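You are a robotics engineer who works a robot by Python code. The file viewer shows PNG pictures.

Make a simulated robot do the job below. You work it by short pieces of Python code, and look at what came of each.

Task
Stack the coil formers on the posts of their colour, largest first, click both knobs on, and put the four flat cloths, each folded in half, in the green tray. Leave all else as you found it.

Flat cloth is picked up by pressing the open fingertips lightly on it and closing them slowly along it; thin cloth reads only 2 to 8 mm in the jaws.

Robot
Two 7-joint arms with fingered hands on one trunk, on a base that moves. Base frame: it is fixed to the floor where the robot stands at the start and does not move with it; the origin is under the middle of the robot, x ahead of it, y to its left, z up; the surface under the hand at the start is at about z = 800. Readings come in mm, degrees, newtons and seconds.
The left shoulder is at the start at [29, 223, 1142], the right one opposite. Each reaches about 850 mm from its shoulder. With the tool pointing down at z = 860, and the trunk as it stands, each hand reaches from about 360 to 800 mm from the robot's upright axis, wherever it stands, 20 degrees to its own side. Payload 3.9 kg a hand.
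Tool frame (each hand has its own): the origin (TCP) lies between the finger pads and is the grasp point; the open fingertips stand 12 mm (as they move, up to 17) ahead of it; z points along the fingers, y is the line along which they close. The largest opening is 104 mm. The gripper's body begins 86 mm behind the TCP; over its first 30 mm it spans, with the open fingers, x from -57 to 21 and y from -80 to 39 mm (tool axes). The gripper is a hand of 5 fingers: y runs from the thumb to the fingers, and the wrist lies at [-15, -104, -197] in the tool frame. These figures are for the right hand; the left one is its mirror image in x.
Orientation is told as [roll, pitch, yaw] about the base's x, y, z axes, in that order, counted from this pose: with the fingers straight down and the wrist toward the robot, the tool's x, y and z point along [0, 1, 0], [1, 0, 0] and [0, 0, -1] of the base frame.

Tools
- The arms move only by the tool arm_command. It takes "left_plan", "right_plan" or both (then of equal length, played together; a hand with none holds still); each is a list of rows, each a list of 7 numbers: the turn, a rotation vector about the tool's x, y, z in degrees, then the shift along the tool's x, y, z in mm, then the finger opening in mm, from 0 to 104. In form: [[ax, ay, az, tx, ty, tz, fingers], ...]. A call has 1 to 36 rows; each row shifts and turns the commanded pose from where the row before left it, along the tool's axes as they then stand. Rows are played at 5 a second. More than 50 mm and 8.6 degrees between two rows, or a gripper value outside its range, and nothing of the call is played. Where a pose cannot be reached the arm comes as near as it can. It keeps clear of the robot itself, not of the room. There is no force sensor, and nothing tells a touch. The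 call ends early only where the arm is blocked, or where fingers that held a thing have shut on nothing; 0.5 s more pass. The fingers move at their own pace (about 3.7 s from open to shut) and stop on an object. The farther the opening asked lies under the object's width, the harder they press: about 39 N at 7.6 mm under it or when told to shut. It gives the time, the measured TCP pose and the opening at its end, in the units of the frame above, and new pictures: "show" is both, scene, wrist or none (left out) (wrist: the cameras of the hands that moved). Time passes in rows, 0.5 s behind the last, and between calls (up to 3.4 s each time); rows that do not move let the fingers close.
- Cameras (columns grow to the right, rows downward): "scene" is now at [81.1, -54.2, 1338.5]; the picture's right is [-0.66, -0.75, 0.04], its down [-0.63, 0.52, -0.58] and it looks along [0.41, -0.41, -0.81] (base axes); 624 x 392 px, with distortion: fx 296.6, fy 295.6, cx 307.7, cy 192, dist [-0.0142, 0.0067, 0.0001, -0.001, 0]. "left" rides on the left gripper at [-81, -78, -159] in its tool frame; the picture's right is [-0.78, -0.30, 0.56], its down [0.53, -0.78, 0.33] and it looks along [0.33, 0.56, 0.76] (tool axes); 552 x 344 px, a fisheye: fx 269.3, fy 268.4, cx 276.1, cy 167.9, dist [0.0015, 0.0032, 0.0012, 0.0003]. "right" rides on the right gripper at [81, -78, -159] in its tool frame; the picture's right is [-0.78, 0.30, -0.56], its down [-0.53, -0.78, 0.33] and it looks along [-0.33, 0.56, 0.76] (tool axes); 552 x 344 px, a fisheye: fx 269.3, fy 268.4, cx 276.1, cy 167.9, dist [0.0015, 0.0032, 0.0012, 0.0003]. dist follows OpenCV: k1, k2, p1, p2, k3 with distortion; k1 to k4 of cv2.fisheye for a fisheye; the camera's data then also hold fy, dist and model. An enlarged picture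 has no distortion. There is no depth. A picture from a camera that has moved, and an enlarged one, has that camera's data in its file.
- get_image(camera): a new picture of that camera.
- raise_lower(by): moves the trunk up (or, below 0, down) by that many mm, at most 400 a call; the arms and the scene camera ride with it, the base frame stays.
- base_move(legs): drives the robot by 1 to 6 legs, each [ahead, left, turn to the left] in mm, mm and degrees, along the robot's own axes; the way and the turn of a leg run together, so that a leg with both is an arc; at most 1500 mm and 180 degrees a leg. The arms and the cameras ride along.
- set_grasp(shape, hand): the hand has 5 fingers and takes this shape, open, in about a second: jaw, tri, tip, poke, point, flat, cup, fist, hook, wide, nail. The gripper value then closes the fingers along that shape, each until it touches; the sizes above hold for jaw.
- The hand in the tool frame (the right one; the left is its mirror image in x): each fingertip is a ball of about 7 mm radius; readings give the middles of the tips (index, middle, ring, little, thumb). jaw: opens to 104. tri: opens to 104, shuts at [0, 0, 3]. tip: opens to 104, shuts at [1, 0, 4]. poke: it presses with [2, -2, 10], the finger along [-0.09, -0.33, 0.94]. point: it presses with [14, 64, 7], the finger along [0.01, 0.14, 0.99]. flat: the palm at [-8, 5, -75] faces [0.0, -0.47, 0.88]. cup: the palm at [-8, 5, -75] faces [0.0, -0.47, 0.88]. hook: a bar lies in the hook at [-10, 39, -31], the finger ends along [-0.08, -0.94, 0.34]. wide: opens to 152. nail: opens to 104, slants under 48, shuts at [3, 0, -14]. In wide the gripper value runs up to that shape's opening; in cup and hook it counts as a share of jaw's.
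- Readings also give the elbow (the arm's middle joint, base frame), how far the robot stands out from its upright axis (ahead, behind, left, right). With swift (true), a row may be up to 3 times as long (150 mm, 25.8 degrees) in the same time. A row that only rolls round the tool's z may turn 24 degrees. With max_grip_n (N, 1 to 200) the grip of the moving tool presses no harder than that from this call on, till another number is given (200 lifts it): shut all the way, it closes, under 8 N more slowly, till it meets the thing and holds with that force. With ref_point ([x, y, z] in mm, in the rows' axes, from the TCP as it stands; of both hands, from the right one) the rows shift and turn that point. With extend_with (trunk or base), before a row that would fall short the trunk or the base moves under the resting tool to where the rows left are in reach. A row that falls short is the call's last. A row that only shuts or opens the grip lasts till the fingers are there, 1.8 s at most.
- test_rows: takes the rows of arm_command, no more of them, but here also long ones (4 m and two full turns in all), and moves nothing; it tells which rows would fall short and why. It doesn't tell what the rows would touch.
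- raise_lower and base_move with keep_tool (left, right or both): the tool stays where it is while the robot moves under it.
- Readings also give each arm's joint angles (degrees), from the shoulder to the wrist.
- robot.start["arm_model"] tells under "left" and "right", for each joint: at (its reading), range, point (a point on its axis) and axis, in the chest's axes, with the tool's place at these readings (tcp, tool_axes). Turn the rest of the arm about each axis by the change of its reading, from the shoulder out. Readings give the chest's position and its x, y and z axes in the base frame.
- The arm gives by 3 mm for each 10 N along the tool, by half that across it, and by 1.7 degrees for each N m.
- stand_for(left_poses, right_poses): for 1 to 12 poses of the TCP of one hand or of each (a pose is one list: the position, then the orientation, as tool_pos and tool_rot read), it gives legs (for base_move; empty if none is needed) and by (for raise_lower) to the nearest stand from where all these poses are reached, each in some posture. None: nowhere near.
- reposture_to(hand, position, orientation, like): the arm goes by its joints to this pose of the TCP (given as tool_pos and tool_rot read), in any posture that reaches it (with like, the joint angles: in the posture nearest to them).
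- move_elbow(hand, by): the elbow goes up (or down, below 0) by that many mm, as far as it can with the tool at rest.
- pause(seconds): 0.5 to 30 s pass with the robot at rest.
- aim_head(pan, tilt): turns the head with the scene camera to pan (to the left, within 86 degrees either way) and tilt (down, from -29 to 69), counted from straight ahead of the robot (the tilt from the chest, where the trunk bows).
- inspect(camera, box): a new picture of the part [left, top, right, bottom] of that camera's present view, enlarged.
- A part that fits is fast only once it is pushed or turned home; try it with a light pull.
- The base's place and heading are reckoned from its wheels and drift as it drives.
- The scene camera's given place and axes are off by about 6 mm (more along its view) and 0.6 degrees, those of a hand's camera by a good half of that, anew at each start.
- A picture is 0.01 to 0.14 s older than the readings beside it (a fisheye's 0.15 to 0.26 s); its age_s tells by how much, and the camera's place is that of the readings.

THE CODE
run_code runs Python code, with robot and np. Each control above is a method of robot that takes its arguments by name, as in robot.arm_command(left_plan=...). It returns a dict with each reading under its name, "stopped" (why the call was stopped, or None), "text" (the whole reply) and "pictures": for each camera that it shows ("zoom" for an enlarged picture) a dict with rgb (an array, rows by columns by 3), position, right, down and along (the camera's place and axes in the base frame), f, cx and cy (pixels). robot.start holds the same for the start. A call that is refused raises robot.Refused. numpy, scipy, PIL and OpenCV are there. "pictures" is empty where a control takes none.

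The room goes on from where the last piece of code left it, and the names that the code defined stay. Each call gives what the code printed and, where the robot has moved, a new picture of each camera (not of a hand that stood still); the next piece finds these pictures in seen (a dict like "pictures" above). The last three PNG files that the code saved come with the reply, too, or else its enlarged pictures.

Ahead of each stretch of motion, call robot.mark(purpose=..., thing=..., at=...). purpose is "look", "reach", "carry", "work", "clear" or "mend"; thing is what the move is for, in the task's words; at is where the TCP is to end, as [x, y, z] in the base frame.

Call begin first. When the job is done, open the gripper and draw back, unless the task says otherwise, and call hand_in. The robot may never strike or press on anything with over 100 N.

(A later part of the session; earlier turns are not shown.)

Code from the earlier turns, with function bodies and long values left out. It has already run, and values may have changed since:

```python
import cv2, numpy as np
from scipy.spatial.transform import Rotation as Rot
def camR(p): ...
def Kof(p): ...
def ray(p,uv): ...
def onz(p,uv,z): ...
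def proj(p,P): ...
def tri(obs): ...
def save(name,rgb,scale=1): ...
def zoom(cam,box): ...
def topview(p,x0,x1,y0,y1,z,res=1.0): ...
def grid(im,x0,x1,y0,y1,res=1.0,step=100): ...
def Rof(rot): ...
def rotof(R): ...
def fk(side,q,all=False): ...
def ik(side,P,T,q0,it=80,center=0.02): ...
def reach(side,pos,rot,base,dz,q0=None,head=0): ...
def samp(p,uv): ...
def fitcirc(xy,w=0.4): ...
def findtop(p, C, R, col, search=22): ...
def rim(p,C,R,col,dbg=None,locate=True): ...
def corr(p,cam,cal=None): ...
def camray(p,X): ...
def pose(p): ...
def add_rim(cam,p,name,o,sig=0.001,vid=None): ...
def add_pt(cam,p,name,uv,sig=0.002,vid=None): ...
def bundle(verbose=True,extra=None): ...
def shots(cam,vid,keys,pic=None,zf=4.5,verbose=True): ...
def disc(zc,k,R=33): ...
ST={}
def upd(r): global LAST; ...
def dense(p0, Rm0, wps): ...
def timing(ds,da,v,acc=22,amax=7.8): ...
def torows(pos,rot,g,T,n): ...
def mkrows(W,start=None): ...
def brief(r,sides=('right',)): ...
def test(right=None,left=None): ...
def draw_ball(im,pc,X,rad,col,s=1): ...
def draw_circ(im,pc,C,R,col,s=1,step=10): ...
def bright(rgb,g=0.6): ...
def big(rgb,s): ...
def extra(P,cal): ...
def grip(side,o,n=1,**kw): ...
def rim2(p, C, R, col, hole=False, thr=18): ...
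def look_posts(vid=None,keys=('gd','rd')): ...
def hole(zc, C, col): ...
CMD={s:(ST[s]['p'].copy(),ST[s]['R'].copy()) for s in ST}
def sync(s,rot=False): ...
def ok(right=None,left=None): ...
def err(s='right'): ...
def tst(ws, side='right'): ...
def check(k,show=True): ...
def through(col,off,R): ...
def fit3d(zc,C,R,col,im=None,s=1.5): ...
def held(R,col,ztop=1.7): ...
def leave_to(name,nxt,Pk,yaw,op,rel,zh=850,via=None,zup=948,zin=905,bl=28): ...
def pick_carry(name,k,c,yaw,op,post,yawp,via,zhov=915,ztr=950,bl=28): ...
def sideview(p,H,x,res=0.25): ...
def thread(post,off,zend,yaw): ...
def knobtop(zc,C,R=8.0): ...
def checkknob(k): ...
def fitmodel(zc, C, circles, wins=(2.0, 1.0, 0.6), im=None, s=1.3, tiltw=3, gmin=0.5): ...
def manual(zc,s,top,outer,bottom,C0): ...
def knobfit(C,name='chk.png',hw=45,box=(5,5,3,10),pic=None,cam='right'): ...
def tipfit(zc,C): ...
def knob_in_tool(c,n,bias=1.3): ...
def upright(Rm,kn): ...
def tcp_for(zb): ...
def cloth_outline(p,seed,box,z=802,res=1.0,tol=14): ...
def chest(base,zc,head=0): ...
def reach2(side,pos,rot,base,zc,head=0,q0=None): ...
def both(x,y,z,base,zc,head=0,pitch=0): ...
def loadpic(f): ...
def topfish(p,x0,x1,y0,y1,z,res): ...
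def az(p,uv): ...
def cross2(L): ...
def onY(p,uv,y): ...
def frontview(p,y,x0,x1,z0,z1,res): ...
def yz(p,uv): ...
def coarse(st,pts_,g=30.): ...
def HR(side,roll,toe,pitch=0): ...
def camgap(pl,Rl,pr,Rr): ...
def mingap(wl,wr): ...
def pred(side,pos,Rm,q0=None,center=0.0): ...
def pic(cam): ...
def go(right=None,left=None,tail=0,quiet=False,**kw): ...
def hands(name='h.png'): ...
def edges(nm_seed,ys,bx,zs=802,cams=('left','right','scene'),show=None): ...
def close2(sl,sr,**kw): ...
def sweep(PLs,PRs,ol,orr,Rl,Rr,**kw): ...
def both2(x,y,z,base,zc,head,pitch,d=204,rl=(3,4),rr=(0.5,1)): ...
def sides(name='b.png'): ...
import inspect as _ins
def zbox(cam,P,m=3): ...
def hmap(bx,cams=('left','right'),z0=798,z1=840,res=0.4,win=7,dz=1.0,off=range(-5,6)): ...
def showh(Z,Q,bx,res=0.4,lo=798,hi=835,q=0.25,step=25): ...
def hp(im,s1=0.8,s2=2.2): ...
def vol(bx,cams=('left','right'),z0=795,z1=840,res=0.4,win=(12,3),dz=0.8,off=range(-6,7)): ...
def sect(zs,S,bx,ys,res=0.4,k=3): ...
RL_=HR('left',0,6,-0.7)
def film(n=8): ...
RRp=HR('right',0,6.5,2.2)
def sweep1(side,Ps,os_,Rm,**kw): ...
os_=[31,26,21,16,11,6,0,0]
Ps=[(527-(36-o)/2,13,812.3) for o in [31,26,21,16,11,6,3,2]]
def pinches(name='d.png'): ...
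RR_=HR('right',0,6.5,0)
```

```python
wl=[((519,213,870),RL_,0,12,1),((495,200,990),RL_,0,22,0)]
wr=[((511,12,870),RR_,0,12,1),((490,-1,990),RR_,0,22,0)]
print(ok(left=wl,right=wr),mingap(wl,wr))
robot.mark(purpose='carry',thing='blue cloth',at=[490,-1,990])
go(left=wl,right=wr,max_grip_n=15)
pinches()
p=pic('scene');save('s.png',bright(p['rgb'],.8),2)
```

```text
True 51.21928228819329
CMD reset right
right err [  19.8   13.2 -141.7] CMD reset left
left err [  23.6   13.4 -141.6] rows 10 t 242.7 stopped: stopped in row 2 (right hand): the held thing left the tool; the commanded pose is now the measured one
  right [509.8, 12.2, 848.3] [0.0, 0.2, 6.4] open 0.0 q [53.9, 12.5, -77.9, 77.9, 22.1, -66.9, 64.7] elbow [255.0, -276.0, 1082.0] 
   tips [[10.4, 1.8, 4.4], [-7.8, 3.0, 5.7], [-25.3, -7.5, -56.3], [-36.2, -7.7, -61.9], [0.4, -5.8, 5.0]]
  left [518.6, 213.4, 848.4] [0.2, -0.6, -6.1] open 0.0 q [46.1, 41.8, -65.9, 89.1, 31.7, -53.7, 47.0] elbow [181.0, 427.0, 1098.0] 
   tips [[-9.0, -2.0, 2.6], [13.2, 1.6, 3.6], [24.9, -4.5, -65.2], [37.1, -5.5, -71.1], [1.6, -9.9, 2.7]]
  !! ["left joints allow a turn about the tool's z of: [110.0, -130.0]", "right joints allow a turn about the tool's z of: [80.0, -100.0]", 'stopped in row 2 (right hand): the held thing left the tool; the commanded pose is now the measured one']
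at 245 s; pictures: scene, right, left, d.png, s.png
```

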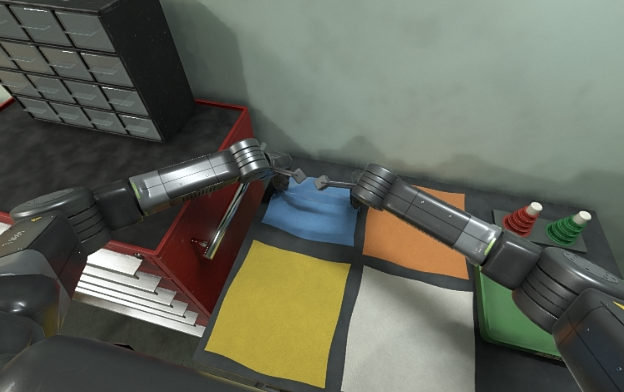

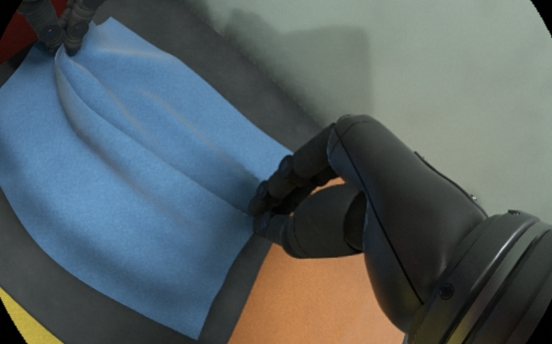

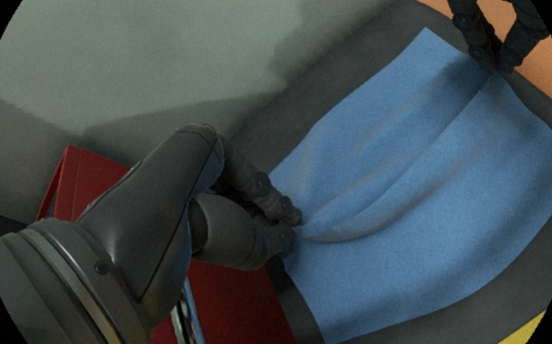

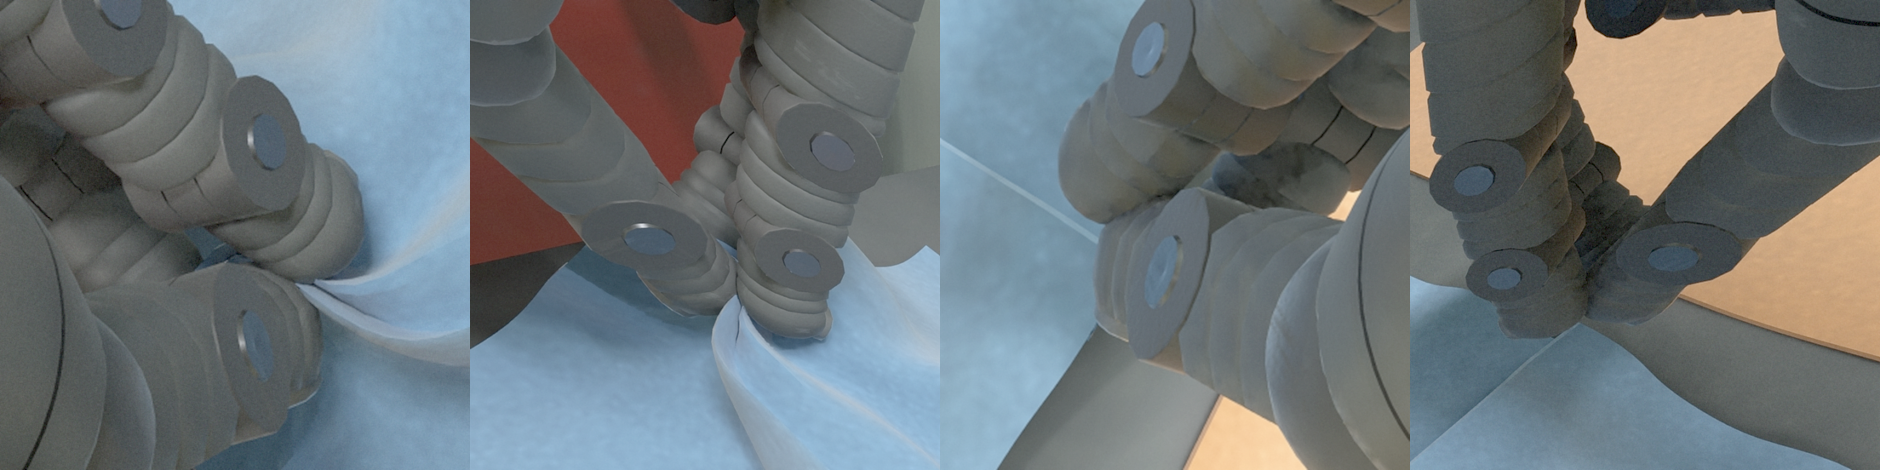

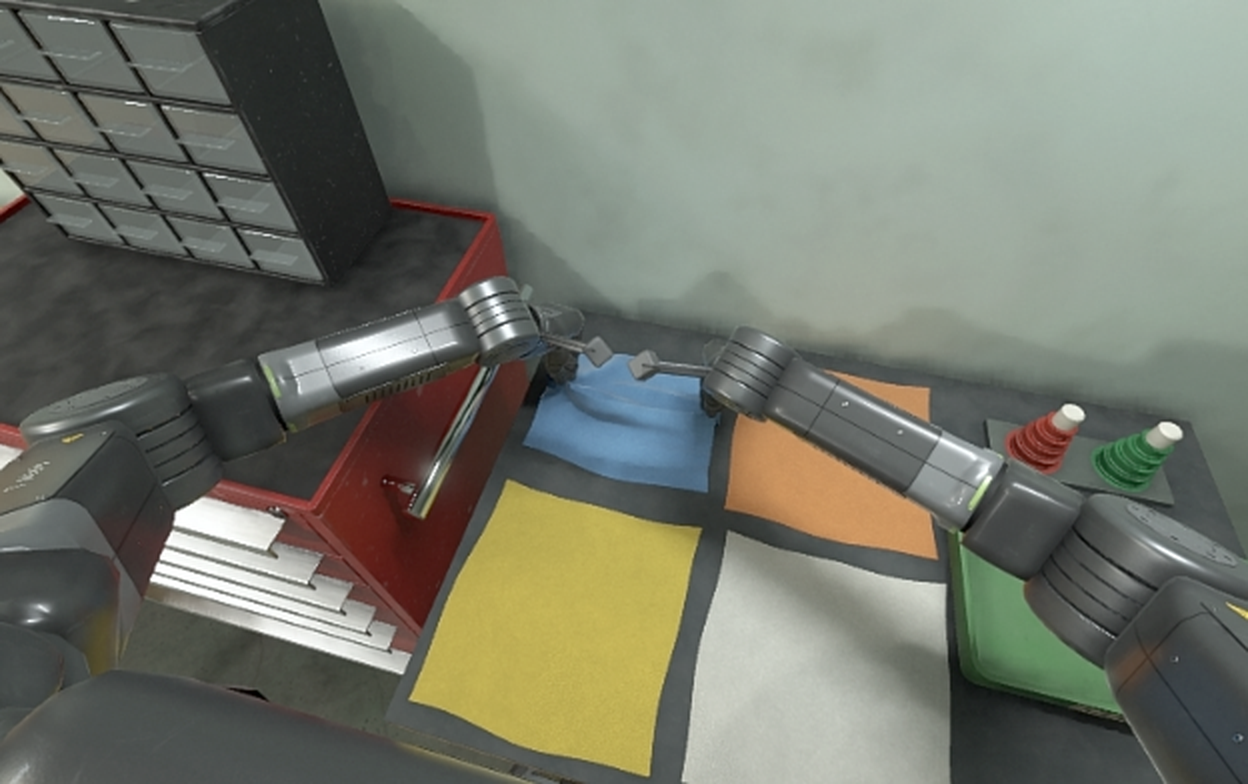

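```python
bx=(450,570,10,215)
zs,S,o=vol(bx,z1=850,win=(9,3));print(o)
ims=sect(zs,S,bx,[185,150,110,70,45,30],k=3)
save('c.png',np.vstack([np.hstack(ims[i:i+2]) for i in(0,2,4)]))
edges(None,None,(350,670,-40,290))
```

```text
1
at 250 s; pictures: c.png, a.png
```

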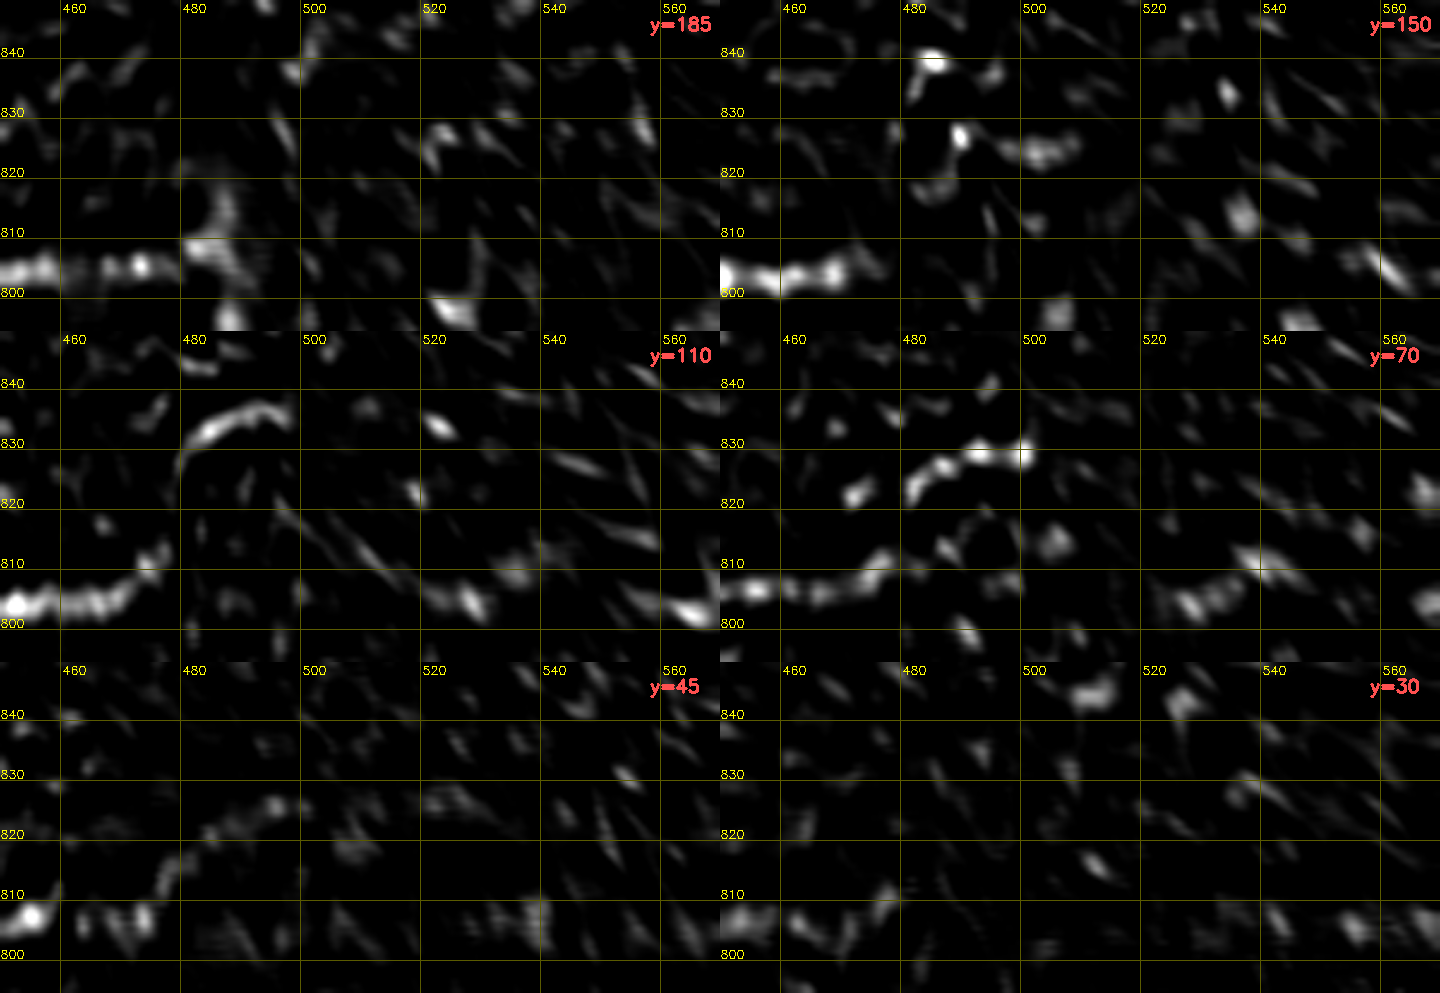

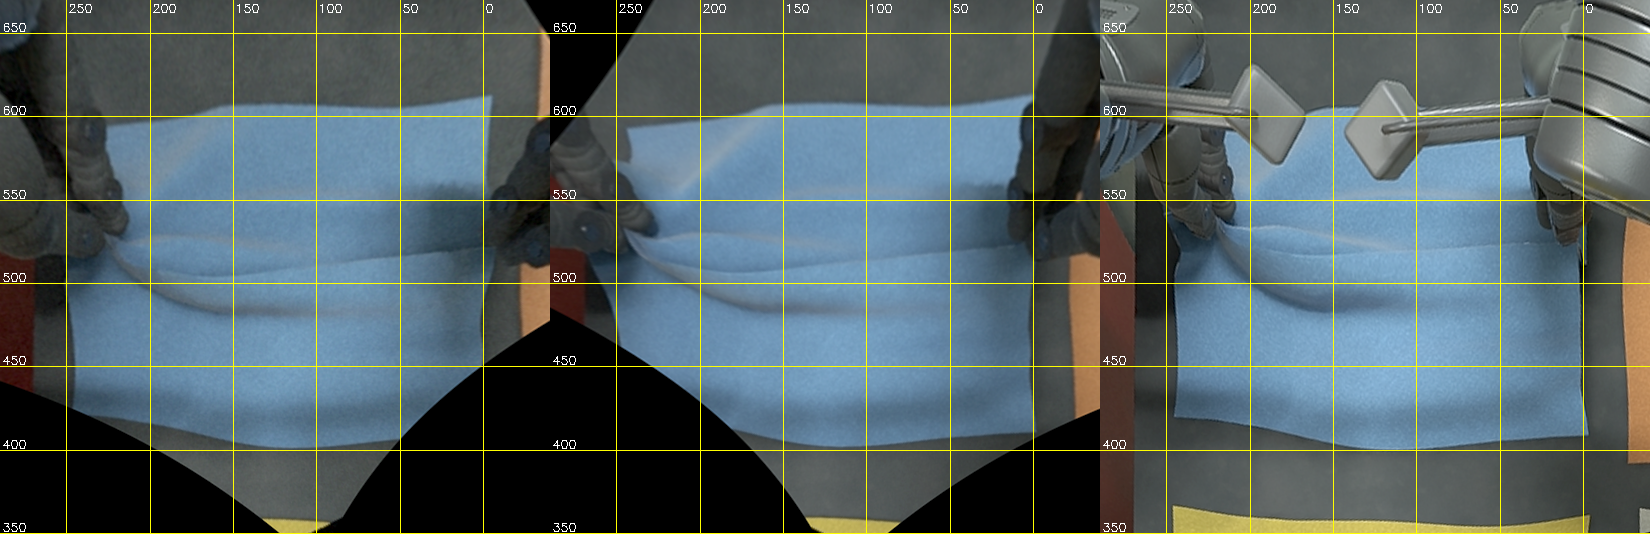

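```python
robot.mark(purpose='mend',thing='blue cloth',at=[508,18,813])
RR_=HR('right',0,6.5,-0.5)
go(right=[((508,17,838),RR_,30,4,1),((508,18,821),RR_,38,5,0)])
ez=err('right')[2];print('ez',ez)
go(right=[((508,18,812.8-1.4-ez),RR_,38,5,0)])
pinches();edges(None,None,(350,670,-40,290))
```

```text
right err [ 0.  -0.2 -0.5] rows 7 t 251.5 stopped: None
  right [508.0, 17.8, 820.5] [0.0, -0.5, 6.4] open 37.2 q [51.5, 10.8, -78.8, 74.1, 18.6, -63.4, 66.0] elbow [248.0, -266.0, 1070.0] 
   tips [[9.4, 25.3, 4.0], [-8.2, 25.3, 4.4], [-25.3, -7.5, -56.3], [-37.6, -7.7, -62.6], [0.4, -27.4, 3.4]]
  !! ["right joints allow a turn about the tool's z of: [70.0, -100.0]"]
ez -0.5
right err [0.5 0.5 1.1] rows 2 t 252.3 stopped: None
  right [508.5, 18.5, 813.0] [0.0, -0.6, 6.5] open 37.4 q [51.0, 10.3, -78.9, 72.7, 18.0, -62.2, 66.1] elbow [246.0, -263.0, 1067.0] 
   tips [[9.4, 25.3, 4.0], [-8.2, 25.3, 4.4], [-25.3, -7.5, -56.3], [-37.6, -7.7, -62.6], [0.4, -27.4, 3.4]]
  !! ["right joints allow a turn about the tool's z of: [70.0, -50.0]"]
at 252 s; pictures: scene, right, d.png, a.png
```

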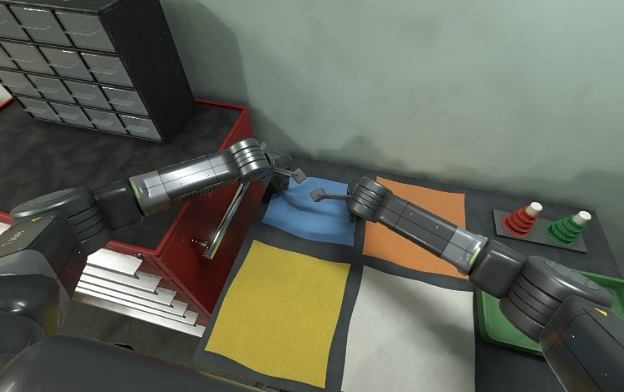

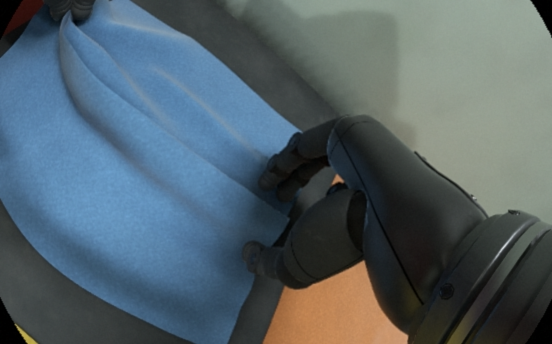

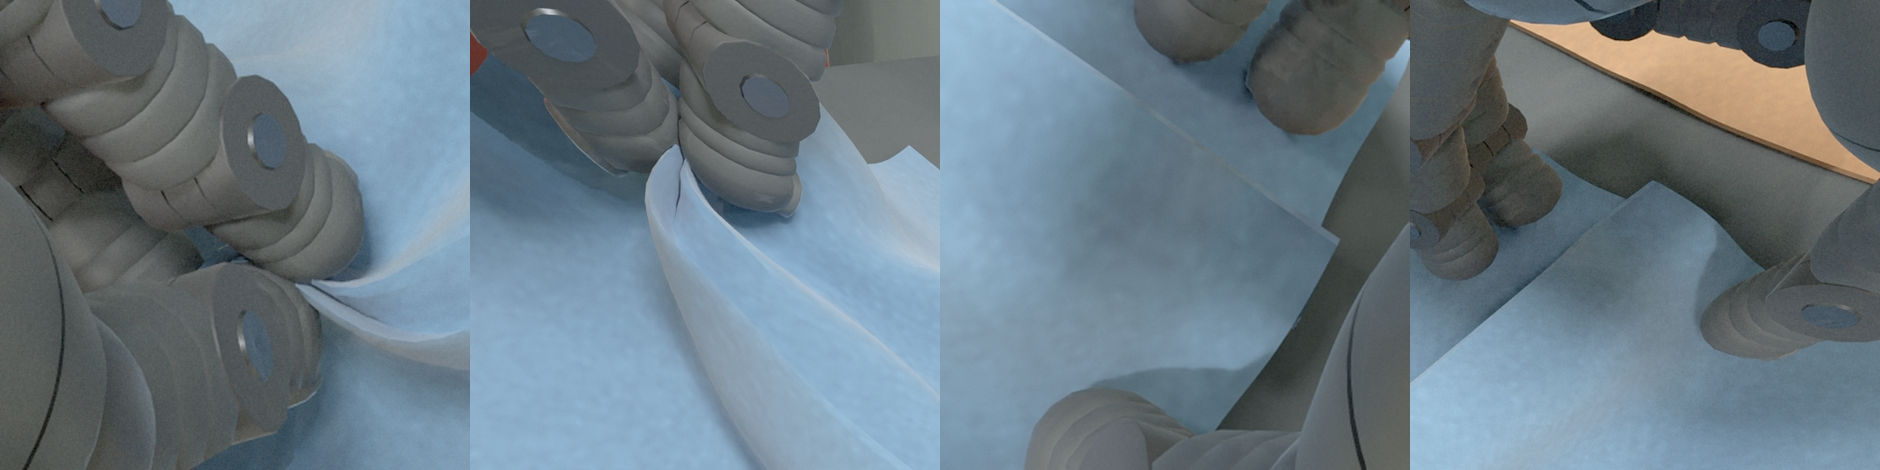

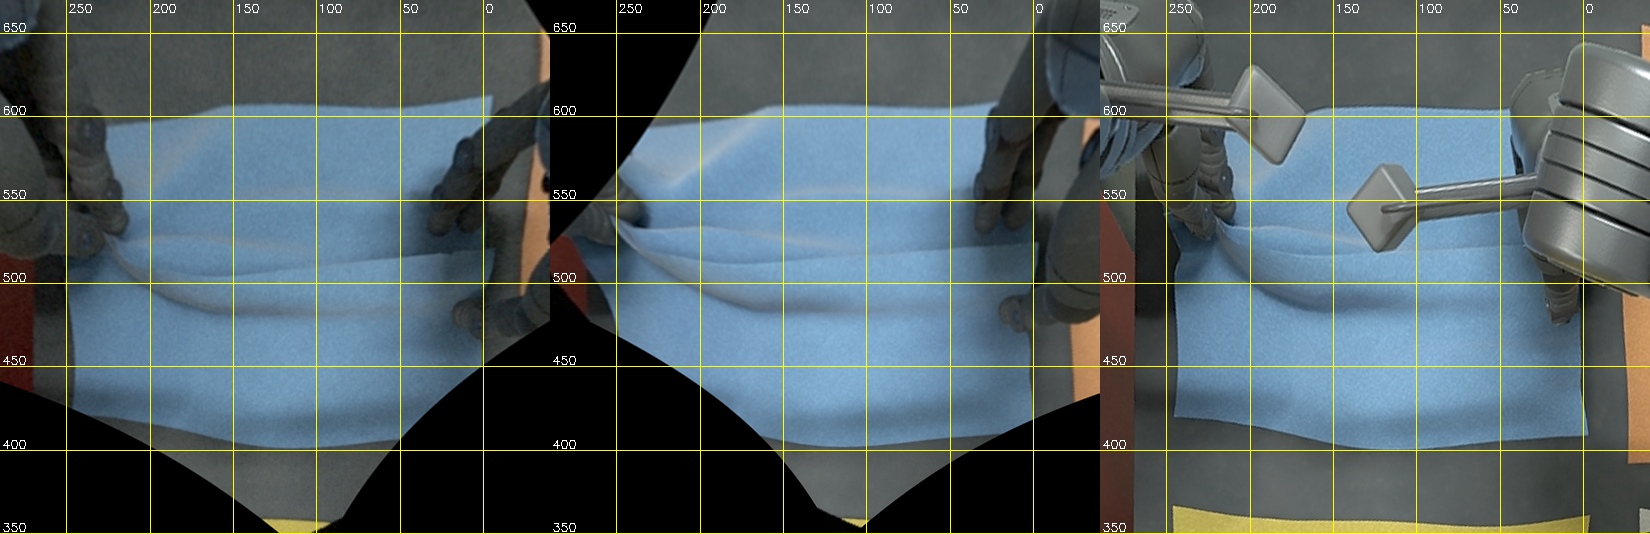

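```python
robot.mark(purpose='work',thing='blue cloth',at=[508,18,813])
grip('right',0,max_grip_n=7);print(err('right'))
pinches();edges(None,None,(350,670,-40,290))
```

```text
t 255.0 stopped: None
  right [508.2, 18.1, 812.7] [0.0, -0.6, 6.4] open 2.3 q [50.9, 10.4, -78.9, 72.7, 18.0, -62.3, 66.1] elbow [246.0, -263.0, 1067.0] 
   tips [[8.6, -0.4, 3.8], [-8.5, 3.0, 3.1], [-25.1, -7.3, -61.0], [-36.0, -7.5, -66.9], [-0.1, -14.7, 1.0]]
  !! ["right joints allow a turn about the tool's z of: [70.0, -50.0]"]
[0.2 0.1 0.8]
at 255 s; pictures: scene, right, d.png, a.png
```

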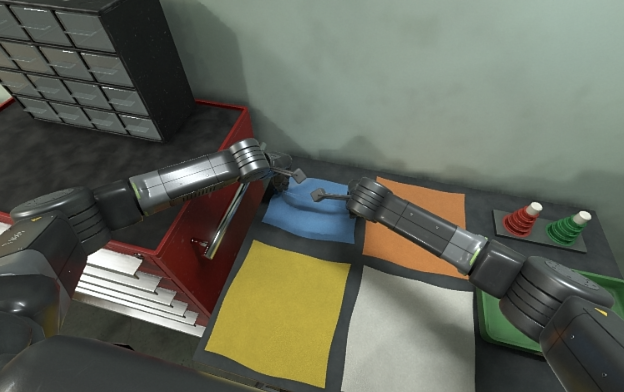

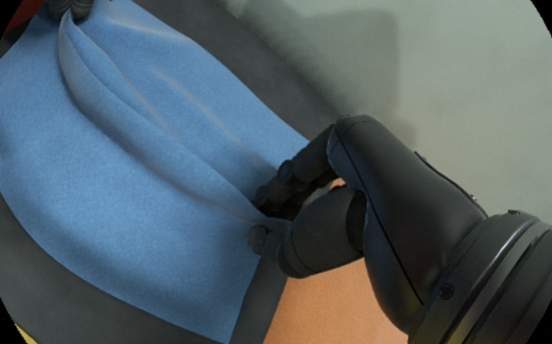

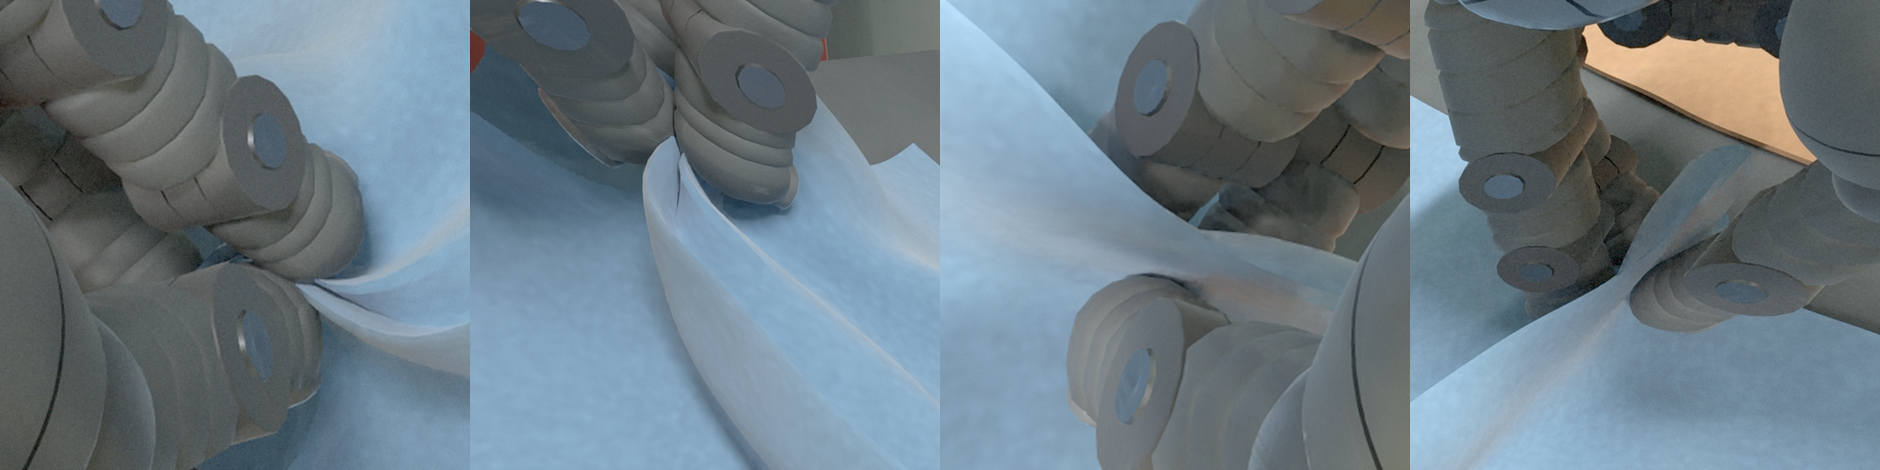

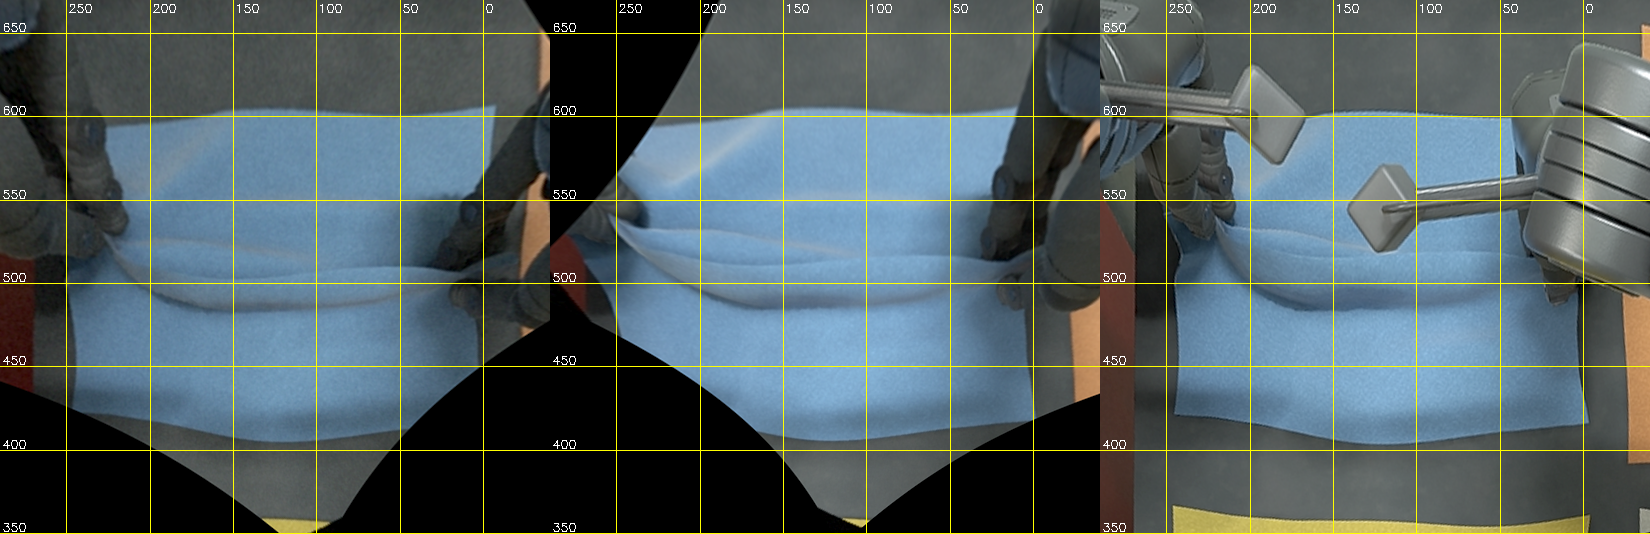

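```python
wl=[((517,213,856),RL_,0,10,1),((512,210,890),RL_,0,12,1),((495,200,990),RL_,0,20,0)]
wr=[((507,13,850),RR_,0,10,1),((506,10,887),RR_,0,12,1),((492,0,987),RR_,0,20,0)]
print(ok(left=wl,right=wr),mingap(wl,wr))
robot.mark(purpose='carry',thing='blue cloth',at=[492,0,987])
go(left=wl,right=wr,max_grip_n=12)
pinches()
p=pic('scene');save('s.png',bright(p['rgb'],.8),2)
```

```text
True 50.2438785456976
right err [-0.4  0.   0.3] left err [ 0.   0.6 -0.3] rows 13 t 258.1 stopped: None
  right [491.6, 0.0, 987.3] [0.0, -0.6, 6.4] open 0.0 q [63.0, 17.8, -71.3, 96.8, 31.2, -85.1, 63.6] elbow [277.0, -306.0, 1131.0] 
   tips [[9.9, -0.8, 3.0], [-7.6, 0.3, 3.7], [-25.0, -3.5, -66.0], [-37.6, -5.8, -69.7], [0.7, -13.1, 2.8]]
  left [495.0, 200.6, 989.7] [0.2, -0.6, -6.1] open 0.0 q [56.2, 47.4, -60.9, 107.4, 41.7, -73.1, 48.4] elbow [191.0, 452.0, 1147.0] 
   tips [[-9.6, -0.5, 2.9], [7.6, 3.0, 3.8], [24.9, -4.5, -65.2], [37.1, -5.5, -71.1], [0.7, -8.2, 3.9]]
  !! ["left joints allow a turn about the tool's z of: [190.0, -130.0]", "right joints allow a turn about the tool's z of: [120.0, -140.0]"]
at 259 s; pictures: scene, right, left, d.png, s.png
```

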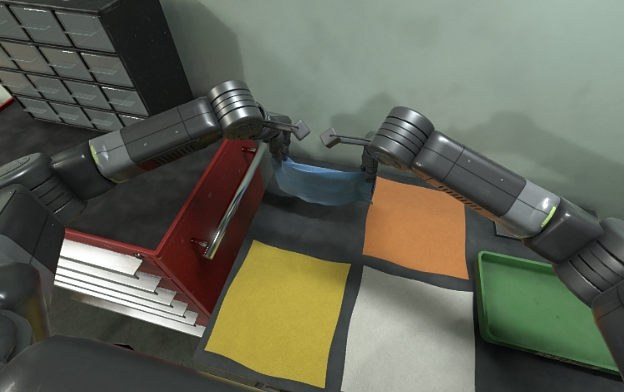

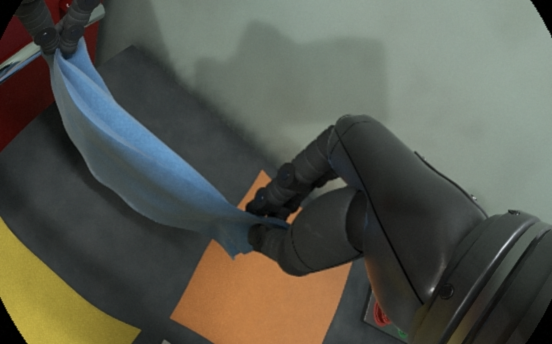

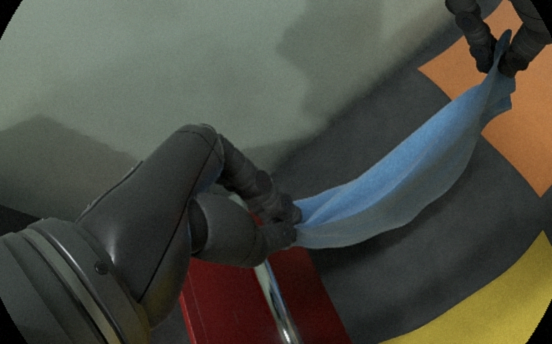

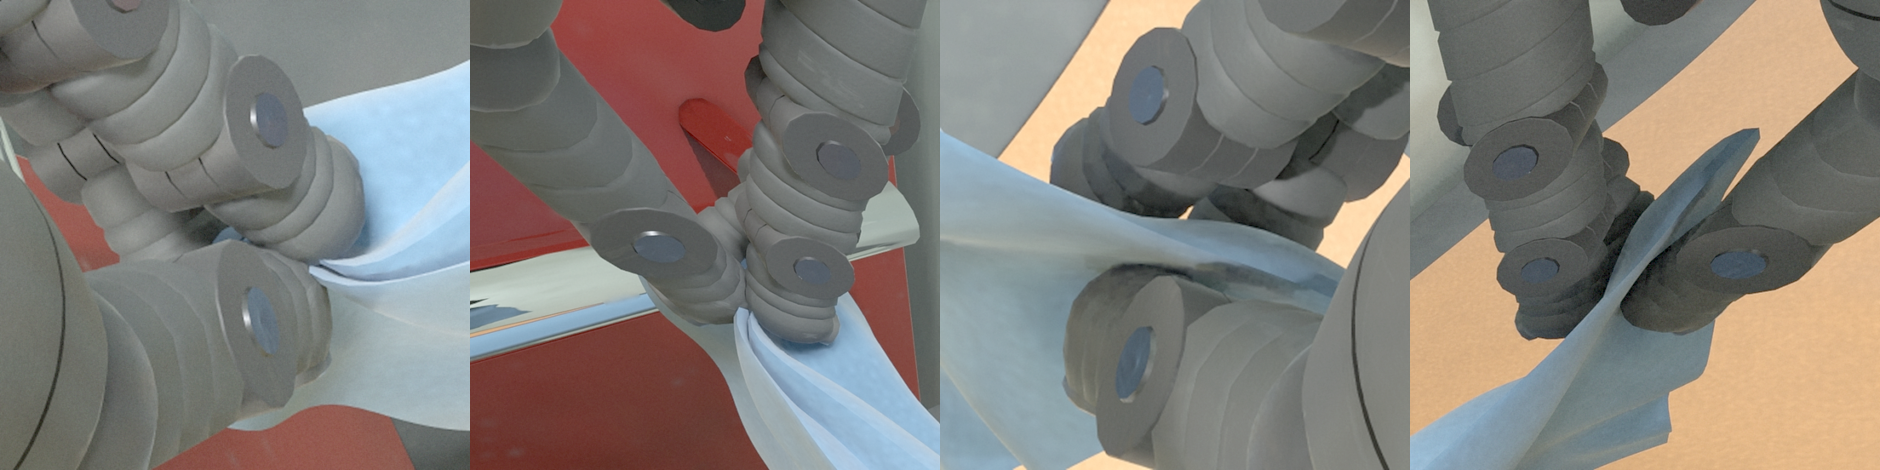

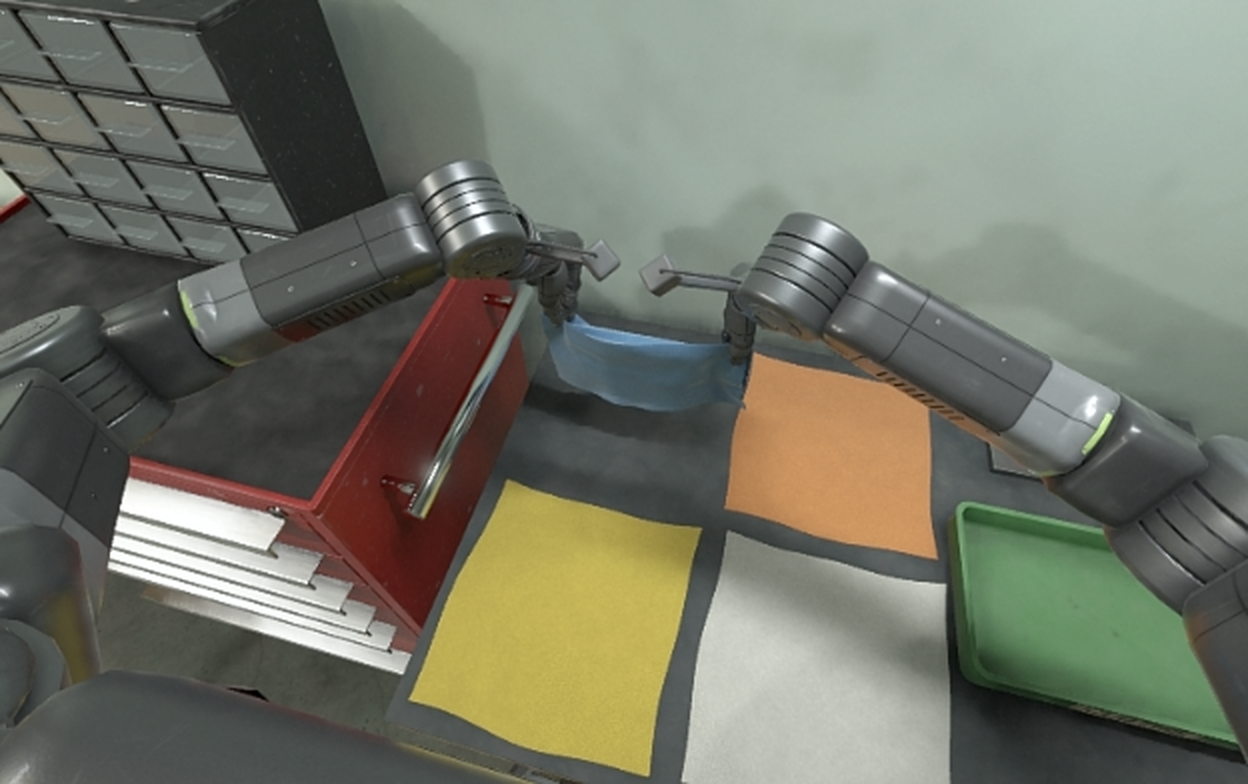

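```python
def front(cam,x,y0,y1,z0,z1,res=0.5):
    C=[[x,y,z] for y in(y0,y1) for z in(z0,z1)];p=zbox(cam,C)
    Y,Z=np.meshgrid(np.arange(y1,y0,-res),np.arange(z1,z0,-res));uv=proj(p,np.c_[np.full(Y.size,x),Y.ravel(),Z.ravel()]).astype(np.float32)
    im=bright(cv2.remap(np.asarray(p['rgb']),uv[:,0].reshape(Y.shape),uv[:,1].reshape(Y.shape),cv2.INTER_CUBIC),.7)
    return grid(im,z0,z1,y0,y1,res,25)
save('c.png',np.hstack([front(c,493,-45,245,825,1005) for c in('left','right','scene')]))
```

```text
at 259 s; pictures: c.png
```

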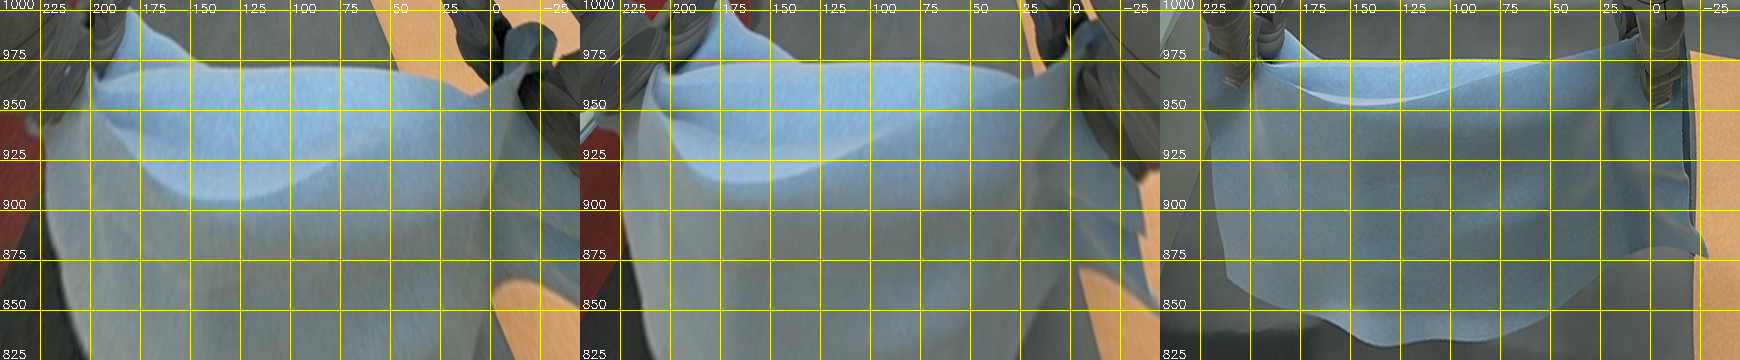

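```python
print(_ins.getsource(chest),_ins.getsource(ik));print([j['range'] for j in robot.start['arm_model']['left']['joints']] if 'joints' in robot.start['arm_model']['left'] else robot.start['arm_model']['left'].keys())
for base,hd in(((-80,-35),-30),((-60,-40),-30),((-50,-45),-35),((-40,-60),-40),((-60,-20),-25)):
    s='%s %d: '%(base,hd)
    for x,z,pt in((425,1000,-10),(425,930,-10),(425,930,0),(325,820,0),(325,820,-10),(280,1000,0),(280,930,0),(385,820,0),(385,820,10)):
        l,r_=both2(x,-441,z,base,1270,hd,pt,d=200,rl=(0,6),rr=(0,6.5));s+='(%d,%d,%d) %.0f/%.0f  '%(x,z,pt,l[0],r_[0])
    print(s)
```

```text
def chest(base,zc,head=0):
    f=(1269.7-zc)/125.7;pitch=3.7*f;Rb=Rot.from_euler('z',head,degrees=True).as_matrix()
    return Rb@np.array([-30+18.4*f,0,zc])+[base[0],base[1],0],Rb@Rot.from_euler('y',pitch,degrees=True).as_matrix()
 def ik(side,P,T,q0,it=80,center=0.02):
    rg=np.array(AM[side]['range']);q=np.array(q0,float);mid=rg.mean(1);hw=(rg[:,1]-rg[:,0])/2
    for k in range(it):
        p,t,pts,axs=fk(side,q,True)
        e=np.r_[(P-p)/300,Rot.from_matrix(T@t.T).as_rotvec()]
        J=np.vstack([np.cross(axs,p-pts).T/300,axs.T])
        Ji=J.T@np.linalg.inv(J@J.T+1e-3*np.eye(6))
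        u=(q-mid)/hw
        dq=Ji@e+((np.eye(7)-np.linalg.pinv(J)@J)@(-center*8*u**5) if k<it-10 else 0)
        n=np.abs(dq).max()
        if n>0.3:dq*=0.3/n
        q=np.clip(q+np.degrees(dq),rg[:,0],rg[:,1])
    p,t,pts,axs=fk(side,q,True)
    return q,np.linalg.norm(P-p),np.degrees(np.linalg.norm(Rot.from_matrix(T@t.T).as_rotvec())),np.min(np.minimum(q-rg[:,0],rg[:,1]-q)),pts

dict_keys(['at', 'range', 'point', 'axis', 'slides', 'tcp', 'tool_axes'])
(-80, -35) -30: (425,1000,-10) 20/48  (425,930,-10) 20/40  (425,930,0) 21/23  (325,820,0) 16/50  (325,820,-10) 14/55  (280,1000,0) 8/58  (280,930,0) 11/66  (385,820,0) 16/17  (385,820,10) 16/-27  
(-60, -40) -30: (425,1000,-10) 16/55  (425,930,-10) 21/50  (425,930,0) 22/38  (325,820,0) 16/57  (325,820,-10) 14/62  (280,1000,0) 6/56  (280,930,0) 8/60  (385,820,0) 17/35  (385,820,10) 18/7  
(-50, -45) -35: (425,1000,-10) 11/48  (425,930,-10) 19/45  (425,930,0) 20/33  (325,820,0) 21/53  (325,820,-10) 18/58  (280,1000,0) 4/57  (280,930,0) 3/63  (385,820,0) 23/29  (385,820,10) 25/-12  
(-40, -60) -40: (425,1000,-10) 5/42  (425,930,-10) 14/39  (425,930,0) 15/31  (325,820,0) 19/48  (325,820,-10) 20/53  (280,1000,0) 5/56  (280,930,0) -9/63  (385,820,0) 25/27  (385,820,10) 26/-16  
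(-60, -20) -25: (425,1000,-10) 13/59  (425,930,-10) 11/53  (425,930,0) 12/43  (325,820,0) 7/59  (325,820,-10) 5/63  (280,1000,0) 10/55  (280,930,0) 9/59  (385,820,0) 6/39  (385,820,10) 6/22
at 259 s; pictures: none, as the robot has not moved
```

```python
p=pic('scene');print(onz(p,(165,141),970),onz(p,(196,102),970),onz(p,(38,120),970))
def legto(x,y,h):
    bx_,by_,bh=LAST['robot x, y, heading'];d=np.array([x-bx_,y-by_]);t=np.radians(h-bh);a=np.radians(bh)+t/2
    v=np.array([[np.cos(a),np.sin(a)],[-np.sin(a),np.cos(a)]])@d/(np.sinc(t/2/np.pi))
    return [float(v[0]),float(v[1]),float(h-bh)]
print(legto(-75,-35,-30))
```

```text
[491.8 499.4 970. ] [656.9 499.9 970. ] [484.6 872.6 970. ]
[-45.67173837721313, -45.425108357289304, -29.8]
at 259 s; pictures: none, as the robot has not moved
```

```python
def resync():
    for s in('left','right'):CMD[s]=(ST[s]['p'].copy(),ST[s]['R'].copy())
robot.mark(purpose='carry',thing='blue cloth',at=[368,-288,987])
r=upd(robot.base_move(legs=[legto(-75,-35,-30)]));brief(r,['left','right']);print(r['robot x, y, heading'],r['chest position']);resync()
pinches()
p=pic('scene');save('s.png',bright(p['rgb'],.8),2)
```

```text
t 261.1 stopped: None
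  left [472.8, -108.9, 989.1] [0.1, -0.6, -35.6] open 0.0 q [56.2, 47.3, -60.9, 107.2, 41.7, -73.1, 48.3] elbow [332.0, 259.0, 1147.0] 
   tips [[-9.6, -0.5, 2.9], [7.6, 3.0, 3.8], [24.9, -4.5, -65.2], [37.1, -5.5, -71.1], [0.7, -8.2, 3.9]]
  right [371.8, -281.4, 987.1] [0.0, -0.5, -23.1] open 0.0 q [63.1, 17.7, -71.3, 96.6, 31.2, -85.0, 63.5] elbow [33.0, -442.0, 1131.0] 
   tips [[9.9, -0.8, 3.0], [-7.6, 0.3, 3.7], [-25.0, -3.5, -66.0], [-37.6, -5.8, -69.7], [0.7, -13.1, 2.8]]
[-75.9, -31.1, -29.6] [-97.0, -15.3, 1269.2]
at 262 s; pictures: scene, right, left, d.png, s.png
```

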